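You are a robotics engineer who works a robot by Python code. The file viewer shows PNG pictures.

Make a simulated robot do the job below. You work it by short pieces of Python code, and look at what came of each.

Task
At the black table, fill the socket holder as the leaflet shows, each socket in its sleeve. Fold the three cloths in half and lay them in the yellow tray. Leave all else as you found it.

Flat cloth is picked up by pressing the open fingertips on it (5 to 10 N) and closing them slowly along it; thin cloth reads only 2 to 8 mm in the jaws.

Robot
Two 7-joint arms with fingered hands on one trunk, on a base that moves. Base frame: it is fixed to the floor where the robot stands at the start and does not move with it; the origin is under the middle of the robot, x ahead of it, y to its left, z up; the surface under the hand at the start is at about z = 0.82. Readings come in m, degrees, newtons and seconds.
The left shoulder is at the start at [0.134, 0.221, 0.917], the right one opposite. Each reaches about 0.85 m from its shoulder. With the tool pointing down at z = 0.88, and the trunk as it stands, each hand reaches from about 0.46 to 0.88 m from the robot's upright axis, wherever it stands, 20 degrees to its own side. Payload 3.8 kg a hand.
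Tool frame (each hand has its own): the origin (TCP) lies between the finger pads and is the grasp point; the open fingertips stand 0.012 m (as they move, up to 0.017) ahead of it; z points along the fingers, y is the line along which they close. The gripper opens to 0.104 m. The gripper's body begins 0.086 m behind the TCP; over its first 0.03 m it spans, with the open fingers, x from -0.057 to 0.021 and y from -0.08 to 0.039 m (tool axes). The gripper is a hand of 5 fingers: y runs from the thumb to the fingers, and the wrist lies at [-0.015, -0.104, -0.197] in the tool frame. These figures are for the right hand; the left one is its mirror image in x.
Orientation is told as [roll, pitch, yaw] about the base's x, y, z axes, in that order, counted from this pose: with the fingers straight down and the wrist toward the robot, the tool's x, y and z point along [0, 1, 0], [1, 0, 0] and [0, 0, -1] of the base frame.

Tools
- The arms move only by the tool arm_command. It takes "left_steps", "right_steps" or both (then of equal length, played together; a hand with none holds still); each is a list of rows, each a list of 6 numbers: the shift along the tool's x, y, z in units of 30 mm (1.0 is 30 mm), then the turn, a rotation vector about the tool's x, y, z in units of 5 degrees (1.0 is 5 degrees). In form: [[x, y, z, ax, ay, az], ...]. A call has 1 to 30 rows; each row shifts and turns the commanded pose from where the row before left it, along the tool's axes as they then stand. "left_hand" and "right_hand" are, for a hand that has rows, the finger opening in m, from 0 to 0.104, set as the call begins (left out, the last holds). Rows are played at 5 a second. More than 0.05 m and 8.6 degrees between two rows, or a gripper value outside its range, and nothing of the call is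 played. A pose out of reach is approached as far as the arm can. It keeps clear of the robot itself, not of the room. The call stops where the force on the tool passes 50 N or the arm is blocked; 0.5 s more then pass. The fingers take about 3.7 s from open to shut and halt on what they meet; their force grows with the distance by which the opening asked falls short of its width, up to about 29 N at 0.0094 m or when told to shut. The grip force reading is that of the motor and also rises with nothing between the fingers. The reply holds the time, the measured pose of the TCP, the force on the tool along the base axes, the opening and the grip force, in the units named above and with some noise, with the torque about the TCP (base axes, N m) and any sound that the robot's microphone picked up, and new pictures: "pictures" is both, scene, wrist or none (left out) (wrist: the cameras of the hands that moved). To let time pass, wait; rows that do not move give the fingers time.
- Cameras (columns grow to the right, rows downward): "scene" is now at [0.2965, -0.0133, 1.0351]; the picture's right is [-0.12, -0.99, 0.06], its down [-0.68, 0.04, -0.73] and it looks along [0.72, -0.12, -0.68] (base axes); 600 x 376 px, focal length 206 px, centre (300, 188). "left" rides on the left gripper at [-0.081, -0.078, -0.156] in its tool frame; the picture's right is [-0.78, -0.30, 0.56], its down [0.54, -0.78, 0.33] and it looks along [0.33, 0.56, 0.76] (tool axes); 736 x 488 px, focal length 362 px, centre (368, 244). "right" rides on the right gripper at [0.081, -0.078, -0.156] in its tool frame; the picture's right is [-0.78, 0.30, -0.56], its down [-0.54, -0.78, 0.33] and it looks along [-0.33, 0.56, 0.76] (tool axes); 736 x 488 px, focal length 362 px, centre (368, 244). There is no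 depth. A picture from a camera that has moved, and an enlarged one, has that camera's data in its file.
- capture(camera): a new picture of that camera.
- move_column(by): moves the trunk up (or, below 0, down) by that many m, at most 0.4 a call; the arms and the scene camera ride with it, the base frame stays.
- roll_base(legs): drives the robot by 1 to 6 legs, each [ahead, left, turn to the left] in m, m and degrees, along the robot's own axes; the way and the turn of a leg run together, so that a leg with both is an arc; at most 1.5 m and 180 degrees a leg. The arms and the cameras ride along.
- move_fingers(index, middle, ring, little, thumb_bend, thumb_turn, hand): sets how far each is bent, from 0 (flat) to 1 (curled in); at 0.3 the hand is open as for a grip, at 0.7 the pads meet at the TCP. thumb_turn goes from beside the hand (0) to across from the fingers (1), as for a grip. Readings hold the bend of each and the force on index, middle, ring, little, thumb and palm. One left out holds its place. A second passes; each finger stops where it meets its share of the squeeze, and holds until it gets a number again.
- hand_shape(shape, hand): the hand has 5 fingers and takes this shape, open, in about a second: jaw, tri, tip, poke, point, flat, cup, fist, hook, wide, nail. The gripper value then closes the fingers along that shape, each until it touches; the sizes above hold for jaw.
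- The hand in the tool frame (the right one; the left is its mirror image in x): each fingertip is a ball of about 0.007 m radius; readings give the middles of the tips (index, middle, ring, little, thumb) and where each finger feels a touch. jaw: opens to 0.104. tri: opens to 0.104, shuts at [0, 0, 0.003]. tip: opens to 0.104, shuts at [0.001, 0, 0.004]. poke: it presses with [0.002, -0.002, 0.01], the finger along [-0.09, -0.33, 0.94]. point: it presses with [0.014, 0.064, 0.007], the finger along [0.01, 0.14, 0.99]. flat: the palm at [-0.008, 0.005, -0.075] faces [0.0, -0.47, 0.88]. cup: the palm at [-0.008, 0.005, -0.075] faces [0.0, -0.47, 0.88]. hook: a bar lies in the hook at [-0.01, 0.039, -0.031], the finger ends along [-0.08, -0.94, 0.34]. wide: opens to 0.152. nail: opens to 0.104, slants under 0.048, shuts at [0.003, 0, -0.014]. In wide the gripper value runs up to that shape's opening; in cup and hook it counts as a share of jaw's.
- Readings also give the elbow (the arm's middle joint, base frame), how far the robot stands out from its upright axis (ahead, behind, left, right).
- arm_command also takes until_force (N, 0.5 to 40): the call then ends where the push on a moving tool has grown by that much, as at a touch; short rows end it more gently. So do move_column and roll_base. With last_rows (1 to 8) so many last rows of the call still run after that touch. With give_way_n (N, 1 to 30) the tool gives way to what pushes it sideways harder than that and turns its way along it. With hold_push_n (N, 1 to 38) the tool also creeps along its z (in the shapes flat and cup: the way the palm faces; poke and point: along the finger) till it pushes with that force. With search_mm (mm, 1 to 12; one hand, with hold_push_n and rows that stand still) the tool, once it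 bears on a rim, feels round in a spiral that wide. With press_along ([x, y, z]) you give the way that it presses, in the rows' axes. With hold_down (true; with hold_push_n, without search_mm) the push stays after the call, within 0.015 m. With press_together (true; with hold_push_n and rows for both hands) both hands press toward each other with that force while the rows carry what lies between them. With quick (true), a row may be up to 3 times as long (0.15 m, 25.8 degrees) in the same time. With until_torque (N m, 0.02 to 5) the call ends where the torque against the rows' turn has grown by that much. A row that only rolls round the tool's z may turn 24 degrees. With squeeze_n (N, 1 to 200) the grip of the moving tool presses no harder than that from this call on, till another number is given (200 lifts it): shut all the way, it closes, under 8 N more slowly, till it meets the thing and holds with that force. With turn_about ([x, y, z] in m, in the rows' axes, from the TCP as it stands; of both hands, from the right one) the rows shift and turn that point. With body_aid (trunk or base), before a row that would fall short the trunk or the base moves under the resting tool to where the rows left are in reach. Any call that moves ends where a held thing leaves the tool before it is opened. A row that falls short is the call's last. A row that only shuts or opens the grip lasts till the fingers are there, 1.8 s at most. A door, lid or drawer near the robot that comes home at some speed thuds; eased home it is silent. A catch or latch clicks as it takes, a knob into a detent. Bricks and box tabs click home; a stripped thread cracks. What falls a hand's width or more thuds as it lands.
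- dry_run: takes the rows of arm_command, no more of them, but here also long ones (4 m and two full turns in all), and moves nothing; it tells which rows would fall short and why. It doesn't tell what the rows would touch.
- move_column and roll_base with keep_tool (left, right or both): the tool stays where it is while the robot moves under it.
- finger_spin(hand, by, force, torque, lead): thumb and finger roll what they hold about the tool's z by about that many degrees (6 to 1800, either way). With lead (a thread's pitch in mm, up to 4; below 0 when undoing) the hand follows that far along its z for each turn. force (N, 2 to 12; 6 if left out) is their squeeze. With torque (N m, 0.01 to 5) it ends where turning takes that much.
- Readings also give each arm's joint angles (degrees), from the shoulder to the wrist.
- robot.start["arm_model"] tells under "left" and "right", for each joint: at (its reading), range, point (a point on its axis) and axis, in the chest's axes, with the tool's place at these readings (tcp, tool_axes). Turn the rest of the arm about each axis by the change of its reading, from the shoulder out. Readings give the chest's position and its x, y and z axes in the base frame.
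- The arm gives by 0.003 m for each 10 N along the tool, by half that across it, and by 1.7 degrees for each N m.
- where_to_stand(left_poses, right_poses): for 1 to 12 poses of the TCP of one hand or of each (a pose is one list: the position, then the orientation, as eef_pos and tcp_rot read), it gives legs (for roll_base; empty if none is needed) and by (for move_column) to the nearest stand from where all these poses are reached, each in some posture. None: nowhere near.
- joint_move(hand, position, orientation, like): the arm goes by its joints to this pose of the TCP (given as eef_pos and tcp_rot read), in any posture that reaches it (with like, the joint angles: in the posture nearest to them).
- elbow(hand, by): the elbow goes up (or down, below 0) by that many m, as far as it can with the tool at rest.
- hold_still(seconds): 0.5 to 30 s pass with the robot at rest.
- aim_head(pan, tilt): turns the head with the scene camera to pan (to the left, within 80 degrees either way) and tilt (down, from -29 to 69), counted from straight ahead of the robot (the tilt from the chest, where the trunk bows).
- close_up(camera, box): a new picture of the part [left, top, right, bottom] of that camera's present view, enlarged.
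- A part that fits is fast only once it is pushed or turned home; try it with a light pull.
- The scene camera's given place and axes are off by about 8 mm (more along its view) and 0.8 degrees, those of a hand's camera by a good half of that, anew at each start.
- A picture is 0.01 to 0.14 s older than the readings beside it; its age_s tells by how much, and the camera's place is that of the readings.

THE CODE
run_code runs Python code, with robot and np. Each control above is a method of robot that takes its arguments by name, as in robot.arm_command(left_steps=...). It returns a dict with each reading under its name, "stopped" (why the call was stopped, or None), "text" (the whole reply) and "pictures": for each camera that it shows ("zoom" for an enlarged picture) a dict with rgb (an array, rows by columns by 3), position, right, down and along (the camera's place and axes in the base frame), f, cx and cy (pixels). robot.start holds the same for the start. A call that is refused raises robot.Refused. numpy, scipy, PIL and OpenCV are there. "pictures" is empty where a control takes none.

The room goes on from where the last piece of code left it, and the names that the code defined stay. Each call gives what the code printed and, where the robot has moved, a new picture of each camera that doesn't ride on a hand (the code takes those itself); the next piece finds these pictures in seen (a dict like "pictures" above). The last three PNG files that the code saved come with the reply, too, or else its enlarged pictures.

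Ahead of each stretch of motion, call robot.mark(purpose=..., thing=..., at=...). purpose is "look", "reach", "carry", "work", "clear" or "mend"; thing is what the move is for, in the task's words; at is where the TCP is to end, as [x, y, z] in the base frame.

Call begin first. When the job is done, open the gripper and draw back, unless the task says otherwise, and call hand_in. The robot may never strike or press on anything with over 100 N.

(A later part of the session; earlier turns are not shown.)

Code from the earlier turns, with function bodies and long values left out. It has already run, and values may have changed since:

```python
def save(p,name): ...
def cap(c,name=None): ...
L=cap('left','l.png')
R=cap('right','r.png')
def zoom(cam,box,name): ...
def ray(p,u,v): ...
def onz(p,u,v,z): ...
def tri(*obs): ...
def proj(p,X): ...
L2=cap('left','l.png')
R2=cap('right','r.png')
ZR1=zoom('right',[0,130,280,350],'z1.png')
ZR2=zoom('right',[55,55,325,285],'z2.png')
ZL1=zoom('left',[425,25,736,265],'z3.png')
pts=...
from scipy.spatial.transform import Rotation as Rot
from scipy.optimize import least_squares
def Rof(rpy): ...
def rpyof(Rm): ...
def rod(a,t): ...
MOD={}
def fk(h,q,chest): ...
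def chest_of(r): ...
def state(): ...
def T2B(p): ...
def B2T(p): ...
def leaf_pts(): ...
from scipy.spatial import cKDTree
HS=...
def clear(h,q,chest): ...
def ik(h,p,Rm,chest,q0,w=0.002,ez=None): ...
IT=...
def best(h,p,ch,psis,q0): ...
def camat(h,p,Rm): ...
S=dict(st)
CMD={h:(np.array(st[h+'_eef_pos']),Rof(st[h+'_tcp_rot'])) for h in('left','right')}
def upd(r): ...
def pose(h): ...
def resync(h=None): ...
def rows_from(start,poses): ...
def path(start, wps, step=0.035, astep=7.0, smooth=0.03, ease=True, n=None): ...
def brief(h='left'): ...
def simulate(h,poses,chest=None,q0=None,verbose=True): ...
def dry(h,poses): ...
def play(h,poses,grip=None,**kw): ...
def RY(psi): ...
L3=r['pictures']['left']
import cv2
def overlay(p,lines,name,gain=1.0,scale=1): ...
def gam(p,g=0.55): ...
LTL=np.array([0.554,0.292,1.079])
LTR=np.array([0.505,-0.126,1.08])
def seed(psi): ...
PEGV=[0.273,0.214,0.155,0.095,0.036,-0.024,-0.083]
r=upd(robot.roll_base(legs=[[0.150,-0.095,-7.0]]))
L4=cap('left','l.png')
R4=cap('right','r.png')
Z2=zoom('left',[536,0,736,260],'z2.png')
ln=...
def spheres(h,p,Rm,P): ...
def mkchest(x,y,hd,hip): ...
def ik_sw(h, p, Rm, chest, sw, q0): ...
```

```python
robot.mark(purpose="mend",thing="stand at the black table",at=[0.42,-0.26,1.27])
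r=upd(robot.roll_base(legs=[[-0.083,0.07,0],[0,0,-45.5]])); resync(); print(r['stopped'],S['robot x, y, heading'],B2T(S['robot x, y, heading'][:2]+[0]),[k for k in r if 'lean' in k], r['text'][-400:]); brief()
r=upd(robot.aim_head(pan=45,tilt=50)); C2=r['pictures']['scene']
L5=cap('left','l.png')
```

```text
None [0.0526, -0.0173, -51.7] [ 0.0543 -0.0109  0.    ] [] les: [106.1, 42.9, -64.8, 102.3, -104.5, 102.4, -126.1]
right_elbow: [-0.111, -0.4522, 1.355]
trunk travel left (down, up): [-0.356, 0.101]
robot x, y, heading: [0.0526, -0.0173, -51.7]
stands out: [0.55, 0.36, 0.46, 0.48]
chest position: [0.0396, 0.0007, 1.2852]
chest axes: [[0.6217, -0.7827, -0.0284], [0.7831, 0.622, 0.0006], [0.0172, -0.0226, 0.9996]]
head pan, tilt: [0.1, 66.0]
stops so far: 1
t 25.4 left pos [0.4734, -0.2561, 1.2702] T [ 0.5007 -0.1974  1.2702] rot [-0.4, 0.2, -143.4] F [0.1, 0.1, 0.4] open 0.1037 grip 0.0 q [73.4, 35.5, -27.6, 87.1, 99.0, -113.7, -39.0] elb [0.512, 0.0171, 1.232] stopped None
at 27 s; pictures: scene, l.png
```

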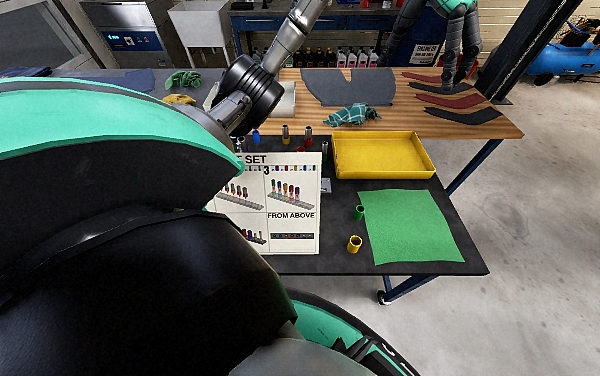

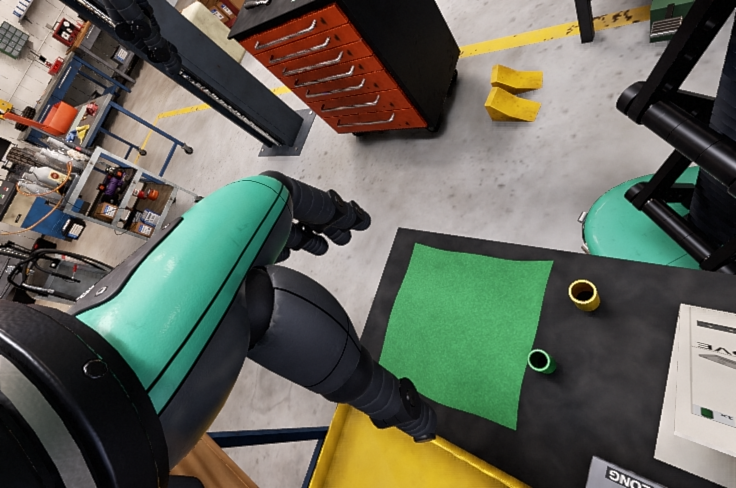

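```python
def corner(p,u,v,w=4):
    g=cv2.cvtColor(np.asarray(p['rgb']).astype(np.uint8),cv2.COLOR_RGB2GRAY)
    c=np.array([[[u,v]]],np.float32); cv2.cornerSubPix(g,c,(w,w),(-1,-1),(3,40,0.01)); c=c[0,0]
    return (float(c[0])+0.5,float(c[1])+0.5) if np.hypot(c[0]-u,c[1]-v)<3 else (u+0.5,v+0.5)
PIC=dict(L=L,L2=L2,L3=L3,L4=L4,L5=L5,R=R,R2=R2,R4=R4,ZL1=ZL1,ZR2=ZR2,ZR1=ZR1)
OBS={
'TL':[('L',192,135,1),('L2',435,285,1)],
'BL':[('L',441,402,1),('L2',527,405,1),('L3',645,459,1)],
'TR':[('L3',363,187,1),('L4',469,183,1),('R',448,196,1),('R2',221,332,1),('R4',56,370,1)],
'BR':[('L3',505,207,1),('L4',614,203,1),('L5',680,304,1),('R2',110,450,1)],
'tab':[('L3',445,59,1),('L4',491,45,1),('L5',399,228,1)],
'g1':[('L3',445,77,1),('L4',492,64,1),('L5',416,243,1)],
'g2':[('L3',487,146,1),('L4',569,130,1),('L5',552,261,1)],
'g3':[('L3',361,139,1),('L4',398,144,1)],
'g4':[('L4',446,218,1),('L5',516,430,1),('R2',281,362,1),('R4',181,389,1)],
'yelV':[('L3',466,163,0),('L4',556,153,0),('L5',583,291,0),('R2',189,472,0)],
'grnV':[('L3',416,181,0),('L5',539,359,0),('R2',251,410,0),('R4',126,462,0)],
'hc':[('L4',441,268,1),('R4',143,326,1),('ZR1',572,395,0)],
}
for k,(a,b) in pts.items(): OBS[k]=[('ZR2',*a,0),('ZL1',*b,0)]
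OBS['grnS']+=[('L3',317,270,0),('L4',375,298,0),('R4',185,248,0)]
OBS['purpV']+=[('L4',451,399,0),('R4',24,205,0)];OBS['redV']+=[('L4',401,350,0),('R4',126,220,0)]
OBS['blueV']+=[('L3',305,425,0),('R4',47,94,0)];OBS['purpS']+=[('L3',332,435,0)];OBS['yelS']+=[('R4',131,139,0),('L4',353,415,0)];OBS['redS']+=[('R4',184,181,0)]
for i,(a,b) in enumerate(zip([(171,153),(248,207),(321,257),(391,304),(456,350),(519,393)],[(566,468),(539,420),(515,377),(495,340),(476,307),(461,277)])): OBS['peg%d'%(i+1)]=[('ZR1',*a,0),('L4',*b,0)]
OBS['peg4']+=[('R4',13,288,0)];OBS['peg5']+=[('R4',60,310,0)];OBS['peg6']+=[('R4',105,329,0)]
O2={k:[(n,)+(corner(PIC[n],u,v) if c else (u+0.5,v+0.5)) for n,u,v,c in o] for k,o in OBS.items()}
def corr(p,c):
    A=np.array([p['right'],p['down'],p['along']]).T; A2=A@Rot.from_rotvec(c[3:]).as_matrix()
    q=dict(p); q['position']=np.array(p['position'])+A@c[:3]; q['right'],q['down'],q['along']=A2.T; return q
def bundle(O2,PIC,sp=0.002,sr=0.0025):
    ks=list(O2); X0=np.array([tri(*[(PIC[n],u,v) for n,u,v in O2[k]])[0] for k in ks])
    grp={n:tuple(np.round(PIC[n]['position'],3)) for n in PIC}; G=list(dict.fromkeys(grp.values()))
    def un(x): return {'L':x[:6],'R':x[6:12]},x[12:12+6*len(G)].reshape(-1,6),x[12+6*len(G):].reshape(-1,3)
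    def f(x,rep=False):
        C,E,X=un(x); PP={n:corr(PIC[n],C['L' if 'L' in n else 'R']+E[G.index(grp[n])]) for n in PIC}; e=[]
        for k,xx in zip(ks,X):
            for n,u,v in O2[k]:
                d=(proj(PP[n],xx)-[u,v])*362/PIC[n]['f']/0.6; e+=list(d)
                if rep and np.linalg.norm(d)>2.2: print('out',k,n,d)
        for c in C.values(): e+=list(c[:3]/0.004)+list(c[3:]/0.008)
        e+=list((E[:,:3]/sp).ravel())+list((E[:,3:]/sr).ravel())
        return np.array(e)
    s=least_squares(f,np.concatenate([np.zeros(12+6*len(G)),X0.ravel()]),loss='soft_l1',x_scale=0.01); f(s.x,True)
    C,E,X=un(s.x); return C,dict(zip(ks,X)),{n:E[G.index(grp[n])] for n in PIC}
CAL,PT,EE=bundle(O2,PIC)
print(CAL); print(EE)
for k in PT: print(k,PT[k],B2T(PT[k]))
```

```text
out TR L3 [-0.5452  2.4844]
out TR L4 [-23.4312   7.8149]
out TR R2 [46.3013  0.1952]
out TR R4 [-1.2197 23.2753]
{'L': array([-0.0069,  0.0072, -0.0063,  0.011 , -0.014 , -0.0005]), 'R': array([-0.0027,  0.0114,  0.0011,  0.0173,  0.005 ,  0.0191])}
{'L': array([-0.0008, -0.0001,  0.0003,  0.0002, -0.0004, -0.    ]), 'L2': array([ 0.0018,  0.001 ,  0.0003, -0.0004,  0.0001,  0.0008]), 'L3': array([-0.0008, -0.0012, -0.0024,  0.0005, -0.0004,  0.    ]), 'L4': array([-0.0012,  0.0005,  0.0002,  0.0002, -0.0002, -0.0009]), 'L5': array([ 0.0004,  0.0006, -0.    ,  0.0002,  0.0002,  0.    ]), 'R': array([ 0.0006,  0.0125,  0.0002, -0.0006,  0.0002,  0.0002]), 'R2': array([-0.0001, -0.0006,  0.0008,  0.0002, -0.003 , -0.0016]), 'R4': array([-0.0012, -0.0005, -0.0007,  0.0012,  0.0042,  0.003 ]), 'ZL1': array([ 0.0018,  0.001 ,  0.0003, -0.0004,  0.0001,  0.0008]), 'ZR2': array([-0.0001, -0.0006,  0.0008,  0.0002, -0.003 , -0.0016]), 'ZR1': array([-0.0001, -0.0006,  0.0008,  0.0002, -0.003 , -0.0016])}
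TL [0.5543 0.3002 1.0863] [0.5142 0.3647 1.0863]
BL [0.4058 0.316  0.8314] [0.3649 0.3625 0.8314]
TR [ 0.524  -0.1589  1.0453] [ 0.5393 -0.0948  1.0453]
BR [ 0.356  -0.1054  0.8187] [ 0.3661 -0.0619  0.8187]
tab [ 0.246  -0.5724  0.8123] [ 0.313  -0.5387  0.8123]
g1 [ 0.2821 -0.5209  0.8155] [ 0.3426 -0.4832  0.8155]
g2 [ 0.3049 -0.2608  0.8135] [ 0.3341 -0.2223  0.8135]
g3 [ 0.5468 -0.5472  0.8134] [ 0.6085 -0.4776  0.8134]
g4 [ 0.5693 -0.2877  0.8114] [ 0.5998 -0.2173  0.8114]
yelV [ 0.3638 -0.2104  0.8659] [ 0.3865 -0.1652  0.8659]
grnV [ 0.4661 -0.2568  0.8639] [ 0.4935 -0.199   0.8639]
hc [ 0.6368 -0.1985  0.8235] [ 0.6561 -0.1206  0.8235]
blueS [0.8057 0.2399 0.8983] [0.7711 0.3349 0.8983]
short [0.9181 0.1809 0.8882] [0.8897 0.2898 0.8882]
purpS [0.8212 0.1292 0.8975] [0.7997 0.2269 0.8975]
long [0.7448 0.1255 0.9363] [0.7243 0.214  0.9363]
blueV [0.9055 0.0797 0.8675] [0.8894 0.188  0.8675]
yelS [ 0.8846 -0.0509  0.8959] [0.8843 0.0558 0.8959]
redS [ 0.8581 -0.1471  0.8981] [ 0.8695 -0.0429  0.8981]
grnS [ 0.7528 -0.1969  0.8955] [ 0.771  -0.1051  0.8955]
purpV [0.7295 0.0071 0.8653] [0.7234 0.0947 0.8653]
redV [ 0.7684 -0.1041  0.8633] [ 0.7754 -0.011   0.8633]
screw [0.6818 0.2362 0.8235] [0.6485 0.3164 0.8235]
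corner [0.6923 0.2429 0.8247] [0.6581 0.3243 0.8247]
peg1 [0.6496 0.1452 0.8398] [0.6275 0.2222 0.8398]
peg2 [0.6437 0.0858 0.8342] [0.6288 0.1625 0.8342]
peg3 [0.6359 0.025  0.836 ] [0.6283 0.1012 0.836 ]
peg4 [ 0.6287 -0.0352  0.834 ] [0.6284 0.0406 0.834 ]
peg5 [ 0.6205 -0.0951  0.8355] [ 0.6274 -0.0199  0.8355]
peg6 [ 0.6134 -0.1556  0.8347] [ 0.6276 -0.0808  0.8347]
at 27 s; pictures: none, as the robot has not moved
```

```python
O2['TR']=[o for o in O2['TR'] if o[0]!='R4']
CAL,PT,EE=bundle(O2,PIC)
print(CAL); print({k:np.round(v*1000,1) for k,v in EE.items()})
for k in PT: print(k,PT[k],B2T(PT[k]))
```

```text
{'L': array([-0.001 ,  0.004 , -0.0048,  0.0069, -0.019 ,  0.0034]), 'R': array([-0.0006, -0.0041,  0.0062, -0.0023, -0.0047,  0.0097])}
{'L': array([-1.3,  1.2,  0. , -0.4, -0.5, -0. ]), 'L2': array([ 1.7,  0.3, -0.3, -1. ,  1.2, -0.8]), 'L3': array([-0.8, -1. , -0.2,  2. , -0.3,  0.8]), 'L4': array([-0. , -0.3, -0.3,  0.5, -2.2,  0.8]), 'L5': array([ 0.3,  0.6,  0. , -0.2,  0.6, -0.4]), 'R': array([-0.5, -0.2,  0.1,  0.1, -0.1, -0. ]), 'R2': array([ 0.4, -0.2, -0.2, -0.1, -1. , -0.1]), 'R4': array([ 0. , -0.3,  1. , -0.2,  0.7,  0.8]), 'ZL1': array([ 1.7,  0.3, -0.3, -1. ,  1.2, -0.8]), 'ZR2': array([ 0.4, -0.2, -0.2, -0.1, -1. , -0.1]), 'ZR1': array([ 0.4, -0.2, -0.2, -0.1, -1. , -0.1])}
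TL [0.5553 0.2968 1.0832] [0.5156 0.3614 1.0832]
BL [0.4054 0.3138 0.8293] [0.3648 0.3602 0.8293]
TR [ 0.5058 -0.1214  1.0819] [ 0.5167 -0.0598  1.0819]
BR [ 0.3554 -0.1044  0.8177] [ 0.3653 -0.061   0.8177]
tab [ 0.2451 -0.5727  0.807 ] [ 0.3121 -0.5391  0.807 ]
g1 [ 0.2813 -0.5206  0.811 ] [ 0.3418 -0.4831  0.811 ]
g2 [ 0.3047 -0.2595  0.8115] [ 0.3336 -0.221   0.8115]
g3 [ 0.5454 -0.5474  0.8107] [ 0.6072 -0.4779  0.8107]
g4 [ 0.5679 -0.2855  0.8132] [ 0.5981 -0.2152  0.8132]
yelV [ 0.3633 -0.2091  0.8649] [ 0.3858 -0.1639  0.8649]
grnV [ 0.4657 -0.2553  0.8622] [ 0.493  -0.1975  0.8622]
hc [ 0.6347 -0.1964  0.8264] [ 0.6537 -0.1187  0.8264]
blueS [0.803  0.2374 0.8987] [0.7686 0.3322 0.8987]
short [0.9145 0.1791 0.8867] [0.8864 0.2877 0.8867]
purpS [0.8173 0.1278 0.899 ] [0.7961 0.225  0.899 ]
long [0.7413 0.1238 0.9401] [0.721  0.212  0.9401]
blueV [0.9004 0.0785 0.8681] [0.8844 0.1861 0.8681]
yelS [ 0.8803 -0.0505  0.8968] [0.8799 0.0557 0.8968]
redS [ 0.8537 -0.1454  0.8992] [ 0.865  -0.0417  0.8992]
grnS [ 0.7498 -0.1949  0.8972] [ 0.7678 -0.1034  0.8972]
purpV [0.7266 0.0072 0.8679] [0.7205 0.0944 0.8679]
redV [ 0.765  -0.1029  0.8654] [ 0.7718 -0.0102  0.8654]
screw [0.6787 0.2338 0.8275] [0.6457 0.3136 0.8275]
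corner [0.689  0.2403 0.8287] [0.6552 0.3214 0.8287]
peg1 [0.6468 0.1443 0.8443] [0.6248 0.2209 0.8443]
peg2 [0.6409 0.0856 0.839 ] [0.626  0.1619 0.839 ]
peg3 [0.6331 0.0255 0.8412] [0.6255 0.1014 0.8412]
peg4 [ 0.6266 -0.0342  0.8375] [0.6262 0.0413 0.8375]
peg5 [ 0.6186 -0.0937  0.8391] [ 0.6254 -0.0187  0.8391]
peg6 [ 0.6117 -0.1538  0.8375] [ 0.6258 -0.0792  0.8375]
at 27 s; pictures: none, as the robot has not moved
```

```python
LTL=PT['TL'].copy();LTR=PT['TR'].copy();LBL=np.array([0.4054,0.3138,0.82]);LBR=PT['BR'].copy(); LEAF=cKDTree(leaf_pts())
robot.mark(purpose="reach",thing="purple socket",at=[0.817,0.128,0.885])
r=upd(robot.hand_shape(shape='tri',hand='left')); print(S['left_bend'],S['left_fingertips'],S['left_opening'])
tgt=PT['purpS'].copy()
ps=path(CMD['left'],[(T2B([0.68,0.02,1.17]),RY(-100)),([tgt[0],tgt[1],1.03],RY(-55))]); o=simulate('left',ps); dry('left',ps)
print([(round(x[2]*1000),np.round(x[4]).astype(int).tolist()) for x in o[::2]])
ps2=path(ps[-1],[([tgt[0],tgt[1],0.885],RY(-55)),([tgt[0],tgt[1],1.0],RY(-55)),(T2B([0.626,0.041,0.96]),RY(-120)),(T2B([0.626,0.041,0.90]),RY(-120))]); o2=simulate('left',ps2,q0=o[-1][4])
print([(round(x[2]*1000),np.round(x[4]).astype(int).tolist()) for x in o2[::2]])
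```

```text
[0.31, 0.3, 0.93, 0.93, 0.3, 0.97] [[-0.0093, 0.0579, 0.0034], [0.0086, 0.0598, 0.004], [0.0252, -0.007, -0.0532], [0.0349, -0.0094, -0.0554], [0.0002, -0.058, 0.002]] 0.1021
sim n 18 maxerr 0.0mm 0.0deg min clear 37 at row 17 sphere 23 qend [  1.  62.  37.  63.  76. -82. -51.]
every row is in reach
[(86, [72, 38, -27, 88, 99, -113, -39]), (72, [64, 48, -21, 92, 99, -111, -40]), (67, [55, 57, -15, 93, 100, -107, -43]), (71, [44, 65, -8, 91, 100, -103, -46]), (79, [31, 70, 2, 86, 100, -99, -50]), (69, [15, 68, 19, 84, 94, -96, -50]), (56, [5, 64, 30, 80, 86, -94, -50]), (45, [1, 62, 36, 74, 81, -89, -51]), (38, [1, 62, 38, 65, 77, -83, -51])]
sim n 20 maxerr 0.0mm 0.0deg min clear -25 at row 19 sphere 20 qend [  1.  48.  13.  83.  84. -93. -87.]
[(31, [1, 61, 37, 62, 76, -80, -52]), (8, [3, 56, 32, 56, 75, -74, -59]), (-4, [6, 54, 29, 51, 75, -71, -64]), (14, [2, 57, 34, 59, 75, -76, -57]), (22, [-1, 58, 37, 66, 77, -82, -57]), (19, [-3, 55, 35, 73, 80, -87, -63]), (17, [-3, 53, 32, 79, 83, -91, -69]), (13, [-2, 52, 26, 84, 86, -94, -74]), (7, [0, 51, 19, 88, 87, -97, -79]), (-18, [1, 49, 14, 84, 85, -94, -86])]
at 28 s; pictures: scene
```

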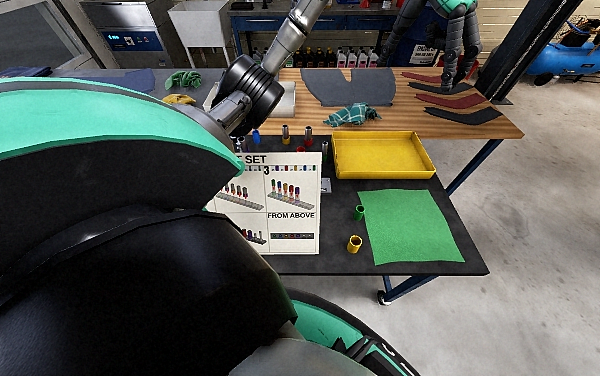

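```python
def jac(h,q,chest):
    m=MOD[h]; Rm=chest[1].copy(); t=chest[0].copy(); P=[];A=[]
    for i in range(7):
        P.append(Rm@m['pt'][i]+t); A.append(Rm@m['ax'][i])
        Ri=rod(m['ax'][i],np.radians(q[i]-m['at'][i])); t=t+Rm@(m['pt'][i]-Ri@m['pt'][i]); Rm=Rm@Ri
    p=Rm@m['tcp']+t; P=np.array(P);A=np.array(A)
    return p,Rm@m['Rt'],P,np.vstack([np.cross(A,p-P).T,A.T])
def ik(h,p,Rm,chest,q0,**k):
    q=np.array(q0,float); lo=MOD[h]['rng'][:,0]+1;hi=MOD[h]['rng'][:,1]-1
    for it in range(40):
        pp,RR,P,J=jac(h,q,chest); e=np.concatenate([p-pp,Rot.from_matrix(Rm@RR.T).as_rotvec()])
        if np.linalg.norm(e)<1e-4: break
        free=np.ones(7,bool)
        for _ in range(3):
            Jf=J*free; dq=np.degrees(Jf.T@np.linalg.solve(Jf@Jf.T+1e-5*np.eye(6),e))
            bad=((q>=hi-1e-6)&(dq>0))|((q<=lo+1e-6)&(dq<0))
            if not bad.any(): break
            free&=~bad
        q=np.clip(q+dq*min(1,2/max(abs(dq).max(),1e-9)),lo,hi)
    pp,RR,P=fk(h,q,chest)
    return q,np.linalg.norm(pp-p),np.degrees(np.linalg.norm(Rot.from_matrix(RR@Rm.T).as_rotvec())),P
def swivel(h,q,chest):
    p,Rm,P=fk(h,q,chest); sg=1 if h=='left' else -1; a=P[5]-P[1]; a/=np.linalg.norm(a); o=np.cross([0,0,1],a)*sg; o/=np.linalg.norm(o); up=np.cross(a,o)*sg; d=P[3]-P[1]
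    return np.degrees(np.arctan2(d@up,d@o))
def elbow_sim(h,q,chest,by):
    q=np.array(q,float); p0,R0_,P0=fk(h,q,chest)
    for it in range(300):
        p,Rm,P,J=jac(h,q,chest); err=P0[3][2]+by-P[3][2]
        if abs(err)<0.002: break
        n=np.linalg.svd(J)[2][-1]; dz=fk(h,q+n*0.5,chest)[2][3][2]-P[3][2]
        q=ik(h,p0,R0_,chest,q+n*np.sign(dz*err)*1.0)[0]
    return q
ch=chest_of(S); q0=np.array(S['left_joint angles']); print('sw now',swivel('left',q0,ch))
for by in(0.12,0.17,0.22):
    q1=elbow_sim('left',q0,ch,by); print('by',by,np.round(q1),swivel('left',q1,ch))
    o=simulate('left',ps+ps2,q0=q1)
    for x in o[::4]+[o[-1]]: print('   ',round(x[2]*1000),round(swivel('left',x[4],ch)),np.round(x[4]).astype(int).tolist())
```

```text
sw now -49.675484301349684
by 0.12 [111.  54. -86.  87. 131. -88. -51.] -5.290051480489744
sim n 38 maxerr 0.1mm 0.0deg min clear 46 at row 37 sphere 11 qend [  87.   83. -117.   83.  138.  -57. -100.]
    205 -6 [111, 56, -86, 88, 130, -87, -51]
    166 -8 [109, 76, -89, 93, 125, -85, -52]
    159 -9 [106, 87, -91, 86, 121, -82, -56]
    145 -4 [102, 97, -96, 80, 118, -71, -55]
    130 6 [98, 98, -104, 65, 123, -58, -56]
    106 27 [91, 90, -119, 56, 147, -46, -71]
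    112 22 [92, 93, -115, 59, 140, -48, -67]
    110 13 [95, 97, -110, 73, 131, -57, -72]
    71 14 [94, 94, -112, 84, 131, -62, -85]
    46 22 [89, 84, -116, 84, 136, -59, -98]
    46 23 [87, 83, -117, 83, 138, -57, -100]
by 0.17 [ 130.   52. -113.   87.  144.  -81.  -59.] 10.944888882007286
sim n 38 maxerr 0.0mm 0.0deg min clear 46 at row 37 sphere 11 qend [  87.   83. -117.   83.  138.  -57. -100.]
    212 10 [131, 54, -114, 88, 143, -80, -58]
    166 1 [134, 74, -119, 93, 132, -80, -56]
    166 -7 [135, 87, -122, 86, 122, -81, -56]
    128 -10 [134, 98, -123, 80, 112, -75, -53]
    110 -4 [132, 100, -129, 65, 112, -63, -53]
    106 26 [118, 91, -146, 56, 146, -46, -71]
    112 22 [92, 93, -115, 59, 140, -48, -67]
    110 13 [95, 97, -110, 73, 131, -57, -72]
    71 14 [94, 94, -112, 84, 131, -62, -85]
    46 22 [89, 84, -116, 84, 136, -59, -98]
    46 23 [87, 83, -117, 83, 138, -57, -100]
by 0.22 [ 145.   45. -136.   87.  159.  -75.  -69.] 27.746391041936675
sim n 38 maxerr 0.0mm 0.0deg min clear 46 at row 37 sphere 11 qend [  87.   83. -117.   83.  138.  -57. -100.]
    212 27 [146, 47, -137, 88, 158, -75, -68]
    166 12 [154, 68, -146, 93, 142, -75, -62]
    174 -4 [157, 86, -146, 86, 124, -80, -57]
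    106 -19 [158, 103, -141, 80, 104, -80, -52]
    81 -19 [158, 107, -142, 65, 98, -70, -51]
    106 26 [118, 91, -146, 56, 146, -46, -71]
    112 22 [92, 93, -115, 59, 140, -48, -67]
    110 13 [95, 97, -110, 73, 131, -57, -72]
    71 14 [94, 94, -112, 84, 131, -62, -85]
    46 22 [89, 84, -116, 84, 136, -59, -98]
    46 23 [87, 83, -117, 83, 138, -57, -100]
at 28 s; pictures: none, as the robot has not moved
```

```python
r=upd(robot.elbow(hand='left',by=0.13)); brief(); print(r['text'][-200:])
resync('left')
ps=path(CMD['left'],[(T2B([0.68,0.02,1.16]),RY(-100)),([tgt[0],tgt[1],1.01],RY(-55))]); o=simulate('left',ps); d=dry('left',ps)
if min(x[2] for x in o)>0.04 and 'every row' in d['text']:
    r=play('left',ps,grip=0.07,pictures='wrist'); brief(); print(S['chest position'],S['left_fingertips']); L6=r['pictures']['left']; save(L6,'l.png')
```

```text
t 29.6 left pos [0.474, -0.2553, 1.2703] T [ 0.5012 -0.1965  1.2703] rot [-0.4, 0.2, -143.4] F [-0.2, -0.1, 0.3] open 0.1021 grip 0.0 q [114.7, 53.7, -91.2, 87.1, 133.4, -86.4, -52.5] elb [0.521, 0.1011, 1.3599] stopped None
.55, 0.36, 0.5, 0.48]
chest position: [0.0399, 0.0013, 1.2851]
chest axes: [[0.6218, -0.7826, -0.0284], [0.783, 0.6221, 0.0001], [0.0176, -0.0223, 0.9996]]
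head pan, tilt: [44.9, 50.0]
stops so far: 1
sim n 18 maxerr 0.1mm 0.0deg min clear 121 at row 17 sphere 23 qend [ 102.   96. -113.   62.  127.  -54.  -58.]
every row is in reach
t 34.3 left pos [0.8162, 0.127, 1.0092] T [0.795  0.2241 1.0092] rot [-0.1, 0.1, -61.9] F [0.4, 0.0, -0.1] open 0.071 grip 0.0 q [90.7, 96.3, -103.4, 62.7, 128.4, -53.8, -58.3] elb [0.466, 0.2929, 1.276] stopped None
[0.0404, 0.0011, 1.2831] [[-0.0093, 0.0427, 0.004], [0.0082, 0.0416, 0.0048], [0.0252, -0.0074, -0.0549], [0.0359, -0.0085, -0.0619], [-0.0001, -0.043, 0.0029]]
at 34 s; pictures: scene, l.png
```

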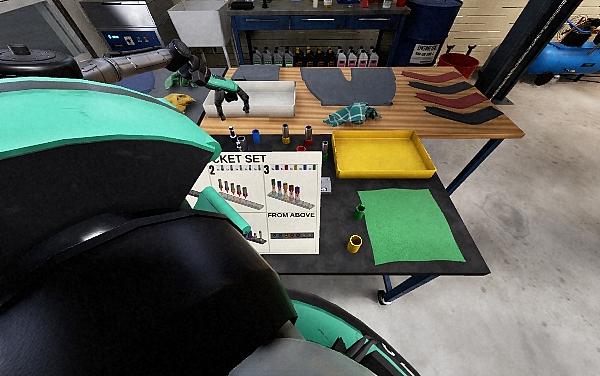

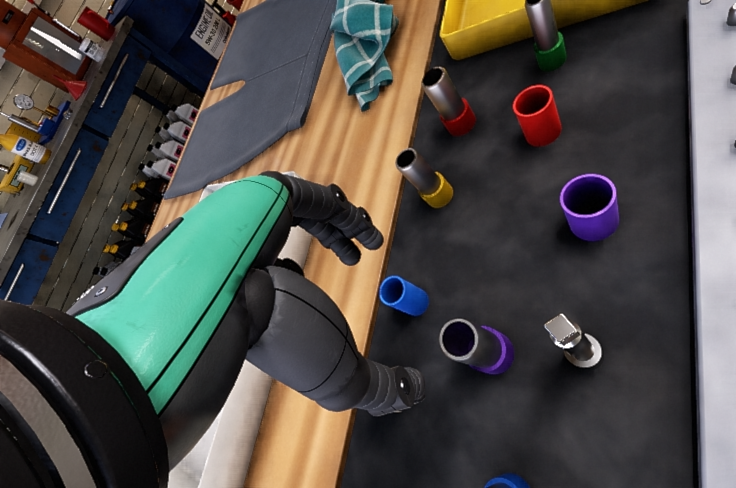

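```python
PIC['L6']=L6
for k,(u,v) in dict(purpS=(458,339),blueV=(392,292),yelS=(407,159),redS=(434,77),redV=(533,101),purpV=(588,195),long=(560,328)).items(): O2[k].append(('L6',u+.5,v+.5))
CAL,PT,EE=bundle(O2,PIC); print(CAL,EE['L6'])
for k in pts: print(k,PT[k],B2T(PT[k]))
def cc(p,h='L'): return corr(p,CAL[h])
def projN(p,X):
    d=np.asarray(X)-np.array(p['position']); z=d@np.array(p['along'])
    return np.stack([p['cx']+p['f']*(d@np.array(p['right']))/z,p['cy']+p['f']*(d@np.array(p['down']))/z],-1)
def circ(c,r,n=60,ax=None):
    t=np.linspace(0,2*np.pi,n+1); P=np.stack([r*np.cos(t),r*np.sin(t),0*t],1)
    if ax is not None:
        ax=np.array(ax)/np.linalg.norm(ax); k=np.cross([0,0,1],ax); s=np.linalg.norm(k)
        if s>1e-6: P=P@rod(k/s,np.arcsin(s)).T
    return np.array(c)+P
def zoomat(X,size,name=None,h='left'):
    p=cc(cap(h),'L' if h=='left' else 'R'); u,v=proj(p,X); w=max(123,size*362/((np.array(X)-p['position'])@p['along'])); hh=w*488/736
    l=int(np.clip(u-w/2,0,736-w)); t=int(np.clip(v-hh/2,0,488-hh))
    z=robot.close_up(camera=h,box=[l,t,int(l+w),int(t+hh)])['pictures']['zoom']
    if name: save(z,name)
    return cc(z,'L' if h=='left' else 'R')
Z=zoomat(PT['purpS']-[0,0,0.04],0.13)
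c=PT['purpS']
overlay(gam(Z,0.7),[(circ(c,0.0155),(255,255,0)),(circ([c[0],c[1],0.817],0.0195),(0,255,0)),([c],(255,0,0))],'z1.png')
```

```text
{'L': array([-0.0011,  0.0045, -0.005 ,  0.0067, -0.0196,  0.0008]), 'R': array([-0.0006, -0.0044,  0.0073, -0.0023, -0.0066,  0.0092])} [-0.002  -0.0012  0.0001  0.0006 -0.0019 -0.0064]
blueS [0.8036 0.2388 0.8966] [0.7691 0.3336 0.8966]
short [0.9153 0.1804 0.8846] [0.887  0.2891 0.8846]
purpS [0.8186 0.1285 0.8967] [0.7973 0.226  0.8967]
long [0.7424 0.1247 0.9377] [0.722  0.2129 0.9377]
blueV [0.9023 0.0805 0.8648] [0.8861 0.1883 0.8648]
yelS [ 0.8793 -0.0496  0.8969] [0.8789 0.0564 0.8969]
redS [ 0.8536 -0.1444  0.8985] [ 0.8648 -0.0408  0.8985]
grnS [ 0.7499 -0.194   0.8967] [ 0.7677 -0.1025  0.8967]
purpV [0.7265 0.0081 0.8667] [0.7203 0.0953 0.8667]
redV [ 0.7641 -0.1019  0.8652] [ 0.7708 -0.0093  0.8652]
screw [0.6787 0.2349 0.8257] [0.6456 0.3148 0.8257]
corner [0.6891 0.2415 0.8268] [0.6551 0.3225 0.8268]
at 34 s; pictures: z1.png
```

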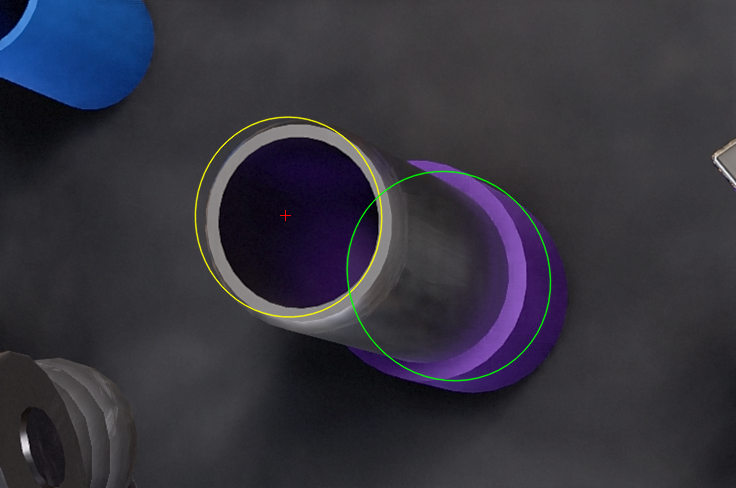

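```python
def tips(h='left'):
    p,Rm=pose(h); return [p+Rm@np.array(t) for t in S[h+'_fingertips']]
def ball(p,c,r):
    return circ(c,r,ax=(np.array(p['position'])-c)*np.sign(p['position'][2]-c[2]))
T_=tips()
Z=zoomat((T_[0]+T_[1])/2,0.07); overlay(gam(Z,0.6),[(ball(Z,t,0.007),(255,255,0)) for t in T_[:2]],'z1.png')
Z=zoomat(T_[4],0.07); overlay(gam(Z,0.6),[(ball(Z,T_[4],0.007),(255,255,0))],'z2.png')
print(onz(cc(L6),458.5,339.5,0.8967))
```

```text
[0.8165 0.13   0.8967]
at 34 s; pictures: z1.png, z2.png
```

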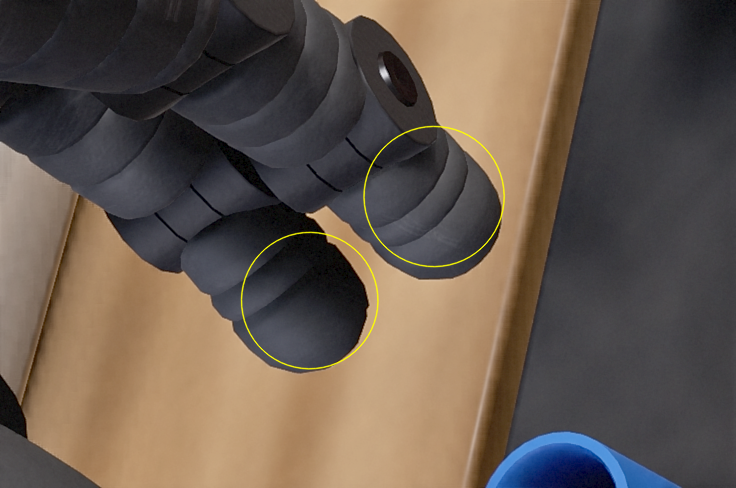

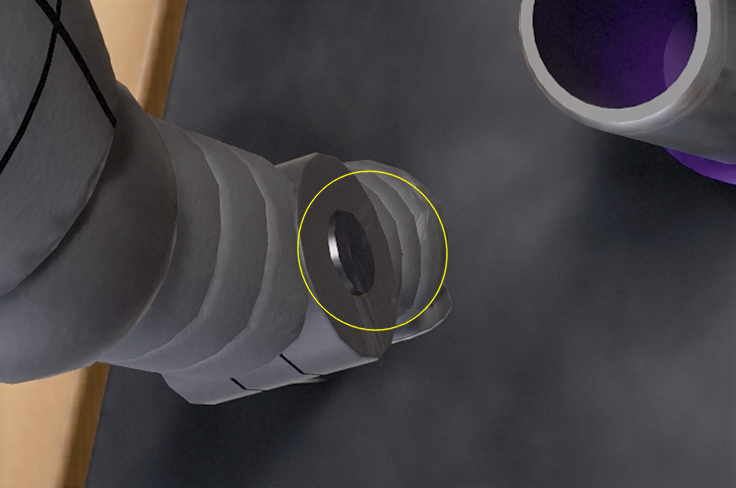

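```python
g=np.array([0.8165,0.130,0.887])
ps=path(CMD['left'],[(g,RY(-55))],step=0.025); o=simulate('left',ps)
r=play('left',ps,grip=0.056,pictures='wrist'); brief(); L7=r['pictures']['left']; save(L7,'l.png')
Z=zoomat(g+[0,0,-0.02],0.13); c=np.array([g[0],g[1],0.897])
overlay(gam(Z,0.7),[(circ(c,0.0145),(255,255,0)),(circ([c[0],c[1],0.817],0.0195),(0,255,0)),([c],(255,0,0))],'z1.png')
```

```text
sim n 7 maxerr 0.0mm 0.0deg min clear 77 at row 6 sphere 23 qend [  63.   83. -103.   48.  163.  -43.  -83.]
t 36.8 left pos [0.8165, 0.13, 0.8868] T [0.795  0.2272 0.8868] rot [0.0, 0.3, -62.1] F [0.2, -0.3, 0.1] open 0.0562 grip 0.0 q [68.7, 83.2, -110.0, 48.2, 164.5, -43.2, -83.5] elb [0.496, 0.2442, 1.2489] stopped None
at 37 s; pictures: scene, l.png, z1.png
```

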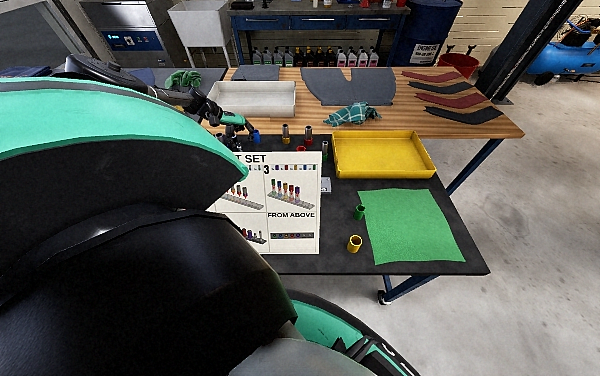

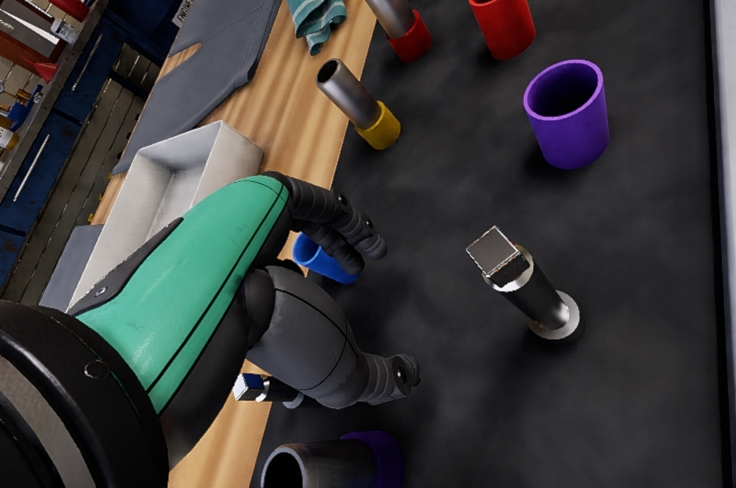

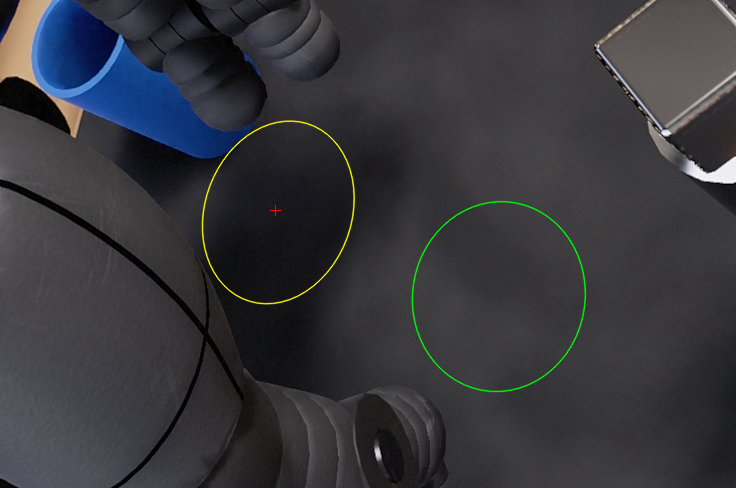

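```python
print(r['text'])
c7=cc(L7)
for k,(u,v) in dict(long=(492,250),purpV=(565,88),yelS=(328,72),purpS=(282,470),short=(241,387)).items(): print(k,onz(c7,u+.5,v+.5,PT[k][2]),PT[k])
Z=zoom('left',[200,340,440,488],'z1.png');save(gam(Z,0.7),'z1.png')
Zs=zoom('scene',[200,100,320,175],'z2.png')
for x in o: print(np.round(x[4]))
```

```text
t: 36.8
left_eef_pos: [0.8165, 0.13, 0.8868]
left_tcp_rot: [0.0, 0.3, -62.1]
left_wrist_force: [0.2, -0.3, 0.1]
left_wrist_torque: [0.04, 0.03, 0.0]
left_opening: 0.0562
left_grip_force: 0.0
left_shape: tri
left_bend: [0.49, 0.49, 0.95, 0.96, 0.48, 1.0]
left_finger forces: [0.0, 0.1, 0.0, 0.0, 0.0, 0.1]
left_fingertips: [[-0.0087, 0.0349, 0.0037], [0.0085, 0.0346, 0.0036], [0.0245, -0.0068, -0.0556], [0.0359, -0.0085, -0.0619], [-0.0004, -0.0357, 0.0027]]
left_joint angles: [68.7, 83.2, -110.0, 48.2, 164.5, -43.2, -83.5]
left_elbow: [0.496, 0.2442, 1.2489]
right_eef_pos: [0.2384, -0.4768, 1.335]
right_tcp_rot: [-0.4, -0.2, -51.5]
right_wrist_force: [0.2, -0.2, -0.2]
right_wrist_torque: [0.0, 0.01, 0.0]
right_opening: 0.1037
right_grip_force: 0.0
right_shape: jaw
right_bend: [0.3, 0.3, 0.3, 0.3, 0.3, 0.97]
right_finger forces: [0.0, 0.0, 0.0, 0.0, 0.1, 0.0]
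right_fingertips: [[0.006, 0.0584, 0.003], [-0.0106, 0.0591, 0.0044], [-0.0281, 0.0594, -0.0005], [-0.0432, 0.0569, -0.0195], [-0.0002, -0.0591, 0.0019]]
right_joint angles: [106.4, 42.8, -64.7, 102.0, -104.4, 102.7, -126.2]
right_elbow: [-0.1099, -0.452, 1.354]
left joints allow a turn about the tool's z of: [10.0, -20.0]
trunk travel left (down, up): [-0.354, 0.103]
robot x, y, heading: [0.0526, -0.0173, -51.7]
stands out: [0.55, 0.36, 0.77, 0.48]
chest position: [0.0404, 0.001, 1.2831]
chest axes: [[0.6218, -0.7826, -0.0294], [0.783, 0.6221, -0.0001], [0.0184, -0.0229, 0.9996]]
head pan, tilt: [44.9, 50.0]
stops so far: 1
long [0.7406 0.1256 0.9377] [0.7424 0.1247 0.9377]
purpV [0.7224 0.0113 0.8667] [0.7265 0.0081 0.8667]
yelS [ 0.8764 -0.0489  0.8969] [ 0.8793 -0.0496  0.8969]
purpS [0.8576 0.215  0.8967] [0.8186 0.1285 0.8967]
short [0.9188 0.1824 0.8846] [0.9153 0.1804 0.8846]
[  90.   96. -105.   62.  131.  -52.  -60.]
[  89.   94. -108.   60.  136.  -50.  -64.]
[  87.   92. -112.   58.  142.  -47.  -68.]
[  85.   90. -115.   56.  149.  -45.  -73.]
[  81.   87. -117.   53.  157.  -44.  -78.]
[  72.   84. -112.   50.  163.  -43.  -82.]
[  63.   83. -103.   48.  163.  -43.  -83.]
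at 37 s; pictures: z1.png, z2.png
```

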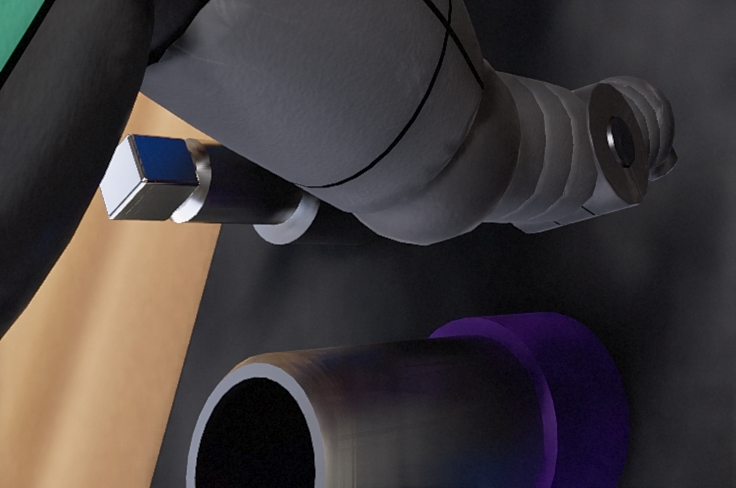

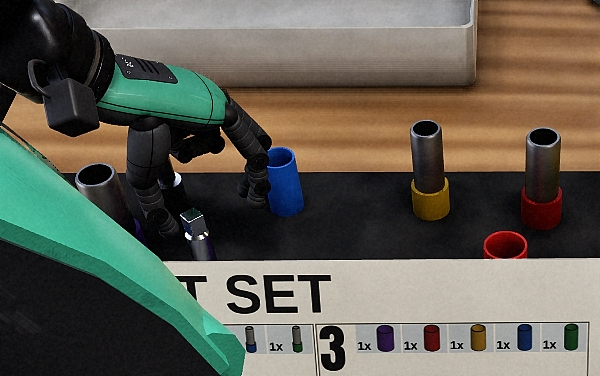

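```python
print(tri((Zs,97,175),(c7,282.5,470.5)), tri((Zs,191,215),(c7,492.5,250.5)), tri((Zs,426,129),(c7,328.5,72.5)))
c=onz(c7,282.5,470.5,0.8967)
overlay(gam(cc(Z),0.7),[(circ(c,0.0145),(255,255,0)),(circ([c[0],c[1],0.817],0.0195),(0,255,0)),(circ([c[0],c[1],0.844],0.0195),(0,255,0))],'z1.png')
print(B2T(c)); 
Z2=zoom('left',[120,300,420,488],'z2.png')
```

```text
(array([0.8404, 0.21  , 0.9134]), [0.0007, 0.0007]) (array([0.7407, 0.1253, 0.9421]), [0.0022, 0.0022]) (array([ 0.8769, -0.0478,  0.9005]), [0.0031, 0.0031])
[0.8256 0.3165 0.8967]
at 37 s; pictures: z1.png, z2.png
```

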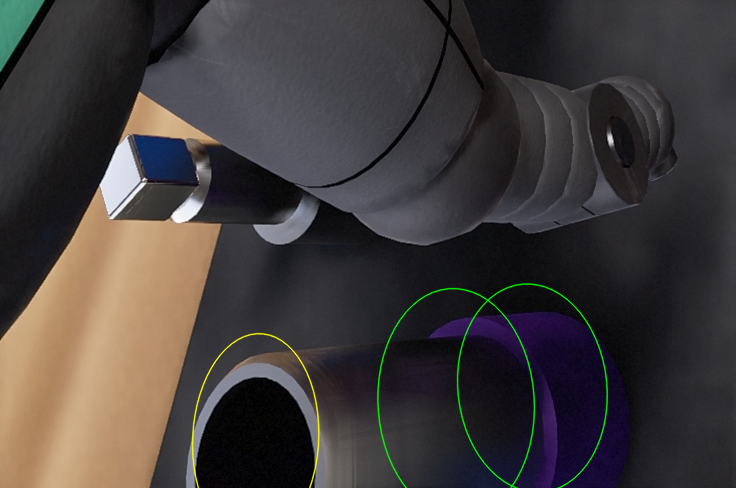

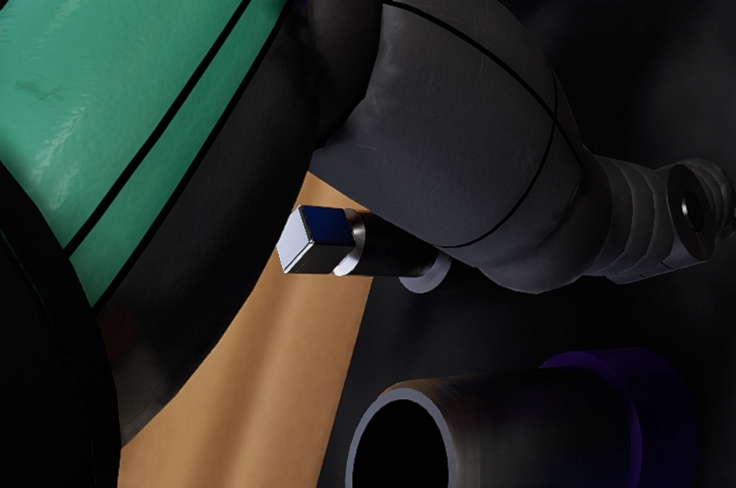

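```python
def show(o,k=2):
    ch=chest_of(S)
    for x in o[::k]+[o[-1]]: print('   e%.0f c%.0f/%d sw%.0f'%(x[0]*1000,x[2]*1000,x[3],swivel('left',x[4],ch)),np.round(x[4]).astype(int).tolist())
p0=CMD['left'][0]
for psi in(-20,20,40):
    ps=path(CMD['left'],[(p0+[0,0,0.08],RY(-55)),([0.847,0.21,1.0],RY(psi))],step=0.025); print(psi); o=simulate('left',ps); show(o,3)
    ps2=path(ps[-1],[([0.847,0.21,0.887],RY(psi))],step=0.025); show(simulate('left',ps2,q0=o[-1][4]),3)
```

```text
-20
sim n 10 maxerr 0.0mm 0.0deg min clear 85 at row 0 sphere 20 qend [ 74. 102. -94.  65. 116. -37. -22.]
   e0 c85/20 sw36 [71, 85, -110, 51, 161, -43, -81]
   e0 c113/20 sw23 [79, 94, -103, 59, 140, -46, -65]
   e0 c122/19 sw20 [78, 99, -98, 64, 127, -40, -42]
   e0 c130/19 sw20 [74, 102, -94, 65, 116, -37, -22]
   e0 c130/19 sw20 [74, 102, -94, 65, 116, -37, -22]
sim n 6 maxerr 0.0mm 0.0deg min clear 74 at row 5 sphere 19 qend [  71.   89. -115.   53.  155.  -24.  -49.]
   e0 c123/19 sw21 [74, 101, -96, 65, 118, -35, -24]
   e0 c87/19 sw35 [74, 94, -110, 57, 140, -26, -39]
   e0 c74/19 sw42 [71, 89, -115, 53, 155, -24, -49]
20
sim n 16 maxerr 0.0mm 0.0deg min clear 85 at row 0 sphere 20 qend [ 65. 102. -84.  78.  68. -45.  57.]
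   e0 c85/20 sw36 [71, 85, -110, 51, 161, -43, -81]
   e0 c112/20 sw23 [79, 94, -103, 60, 140, -46, -64]
   e0 c117/19 sw20 [76, 100, -98, 69, 123, -37, -36]
   e0 c122/18 sw21 [69, 103, -91, 76, 100, -32, 2]
   e0 c129/18 sw21 [65, 103, -87, 79, 78, -37, 38]
   e0 c133/19 sw20 [65, 102, -84, 78, 68, -45, 57]
   e0 c133/19 sw20 [65, 102, -84, 78, 68, -45, 57]
sim n 6 maxerr 0.0mm 0.0deg min clear 73 at row 5 sphere 19 qend [ 58.  91. -95.  67.  65. -30.  68.]
   e0 c127/19 sw21 [64, 101, -86, 77, 68, -44, 58]
   e0 c88/19 sw30 [60, 95, -93, 71, 65, -34, 65]
   e0 c73/19 sw34 [58, 91, -95, 67, 65, -30, 68]
40
sim n 18 maxerr 0.0mm 0.0deg min clear 85 at row 0 sphere 20 qend [ 66.  98. -83.  77.  60. -60.  78.]
   e0 c85/20 sw36 [71, 85, -110, 51, 161, -43, -81]
   e0 c113/20 sw22 [79, 94, -103, 61, 139, -45, -63]
   e0 c116/19 sw21 [75, 100, -97, 71, 120, -35, -30]
   e0 c121/18 sw22 [67, 103, -90, 78, 92, -32, 13]
   e0 c126/18 sw20 [65, 103, -86, 81, 70, -40, 49]
   e0 c131/19 sw18 [66, 100, -84, 79, 61, -54, 72]
   e0 c133/19 sw16 [66, 98, -83, 77, 60, -60, 78]
sim n 6 maxerr 0.0mm 0.0deg min clear 76 at row 5 sphere 20 qend [ 58.  87. -92.  66.  59. -46.  89.]
   e0 c127/19 sw18 [65, 97, -84, 76, 60, -59, 80]
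   e0 c90/19 sw26 [60, 91, -90, 70, 59, -49, 86]
   e0 c76/20 sw30 [58, 87, -92, 66, 59, -46, 89]
at 37 s; pictures: none, as the robot has not moved
```

```python
robot.mark(purpose="mend",thing="purple socket",at=[0.847,0.21,0.887])
ps=path(CMD['left'],[(p0+[0,0,0.085],RY(-55)),([0.847,0.21,1.0],RY(25))],step=0.022,astep=6); d=dry('left',ps)
r=play('left',ps,grip=0.06,pictures='wrist'); brief(); L8=r['pictures']['left']; save(L8,'l.png'); print(r['text'][-300:])
```

```text
every row is in reach
t 41.0 left pos [0.8468, 0.2102, 0.9997] T [0.8154 0.3104 0.9997] rot [-0.1, 0.1, 18.2] F [0.2, -0.1, 0.0] open 0.0602 grip 0.1 q [60.0, 101.5, -80.3, 78.2, 66.1, -48.0, 63.6] elb [0.4531, 0.3072, 1.302] stopped None
avel left (down, up): [-0.354, 0.103]
robot x, y, heading: [0.0526, -0.0174, -51.7]
stands out: [0.55, 0.36, 0.83, 0.48]
chest position: [0.0404, 0.0011, 1.2831]
chest axes: [[0.6218, -0.7826, -0.0293], [0.783, 0.6221, -0.0001], [0.0183, -0.0229, 0.9996]]
head pan, tilt: [44.9, 50.0]
stops so far: 1
at 41 s; pictures: scene, l.png
```

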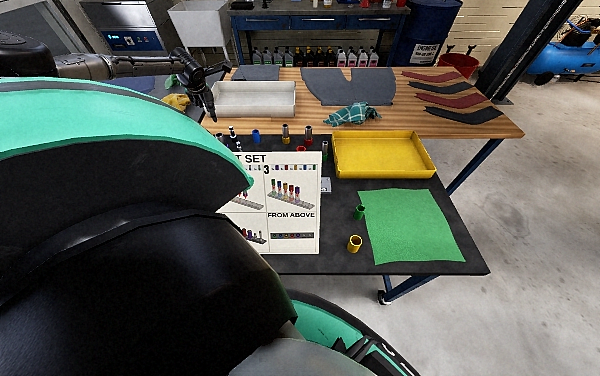

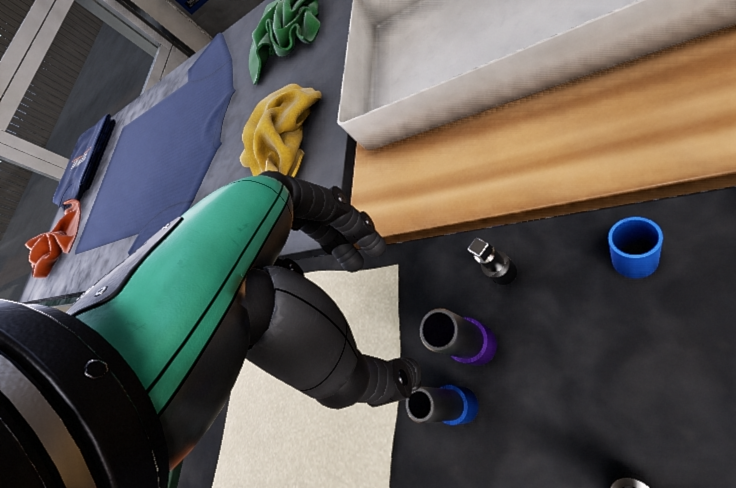

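```python
from scipy.ndimage import map_coordinates, gaussian_filter
def fitrim(p,c,r,sign=1,win=0.004,fixr=False,angs=None):
    g=gaussian_filter(np.asarray(p['rgb']).astype(float).max(2)**0.7,1.2); c=np.array(c,float)
    for w in(win,win*0.6,0.0012):
        t=np.radians(np.arange(0,360,5) if angs is None else angs); dr=np.linspace(-w,w,61); D=np.stack([np.cos(t),np.sin(t),0*t],1)
        X=c+D[:,None,:]*(r+dr)[None,:,None]; uv=projN(p,X)-0.5
        pr=map_coordinates(g,[uv[...,1],uv[...,0]],order=1,mode='nearest'); gr=np.gradient(pr,axis=1); gr=gr*sign if sign else abs(gr)
        j=gr.argmax(1); E=X[np.arange(len(t)),j][:,:2]; wt=np.clip(gr.max(1)/np.percentile(gr.max(1),60),0,1)
        s=least_squares(lambda x:(np.linalg.norm(E-x[:2],axis=1)-(r if fixr else x[2]))*wt/0.0002,[c[0],c[1],r],loss='cauchy',x_scale=0.001)
        c[:2]=s.x[:2]; r=r if fixr else s.x[2]
    res=abs(np.linalg.norm(E-c[:2],axis=1)-r); return c,r,float((res<0.0004).mean())
c8=cc(L8)
for k,(u,v) in dict(purpS=(437,329),blueS=(419,405),short=(479,247),blueV=(635,236)).items(): print(k,onz(c8,u+.5,v+.5,PT[k][2]),PT[k])
print(tri((c8,437.5,329.5),(c7,282.5,474.5)))
c0=onz(c8,437.5,329.5,0.897); Z=zoomat(c0-[0,0,0.03],0.12); c,ri,ok=fitrim(Z,c0,0.0125); print(c,ri,ok)
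overlay(gam(Z,0.7),[(circ(c,ri),(255,255,0)),(circ([c[0],c[1],0.817],0.0205),(0,255,0)),(circ([c[0],c[1],0.844],0.0205),(0,255,0))],'z1.png')
```

```text
purpS [0.8515 0.2224 0.8967] [0.8186 0.1285 0.8967]
blueS [0.799  0.2435 0.8966] [0.8036 0.2388 0.8966]
short [0.9139 0.1829 0.8846] [0.9153 0.1804 0.8846]
blueV [0.8998 0.081  0.8648] [0.9023 0.0805 0.8648]
(array([0.849 , 0.2158, 0.9061]), [0.0023, 0.0023])
[0.8514 0.2217 0.897 ] 0.013370940186048312 1.0
at 41 s; pictures: z1.png
```

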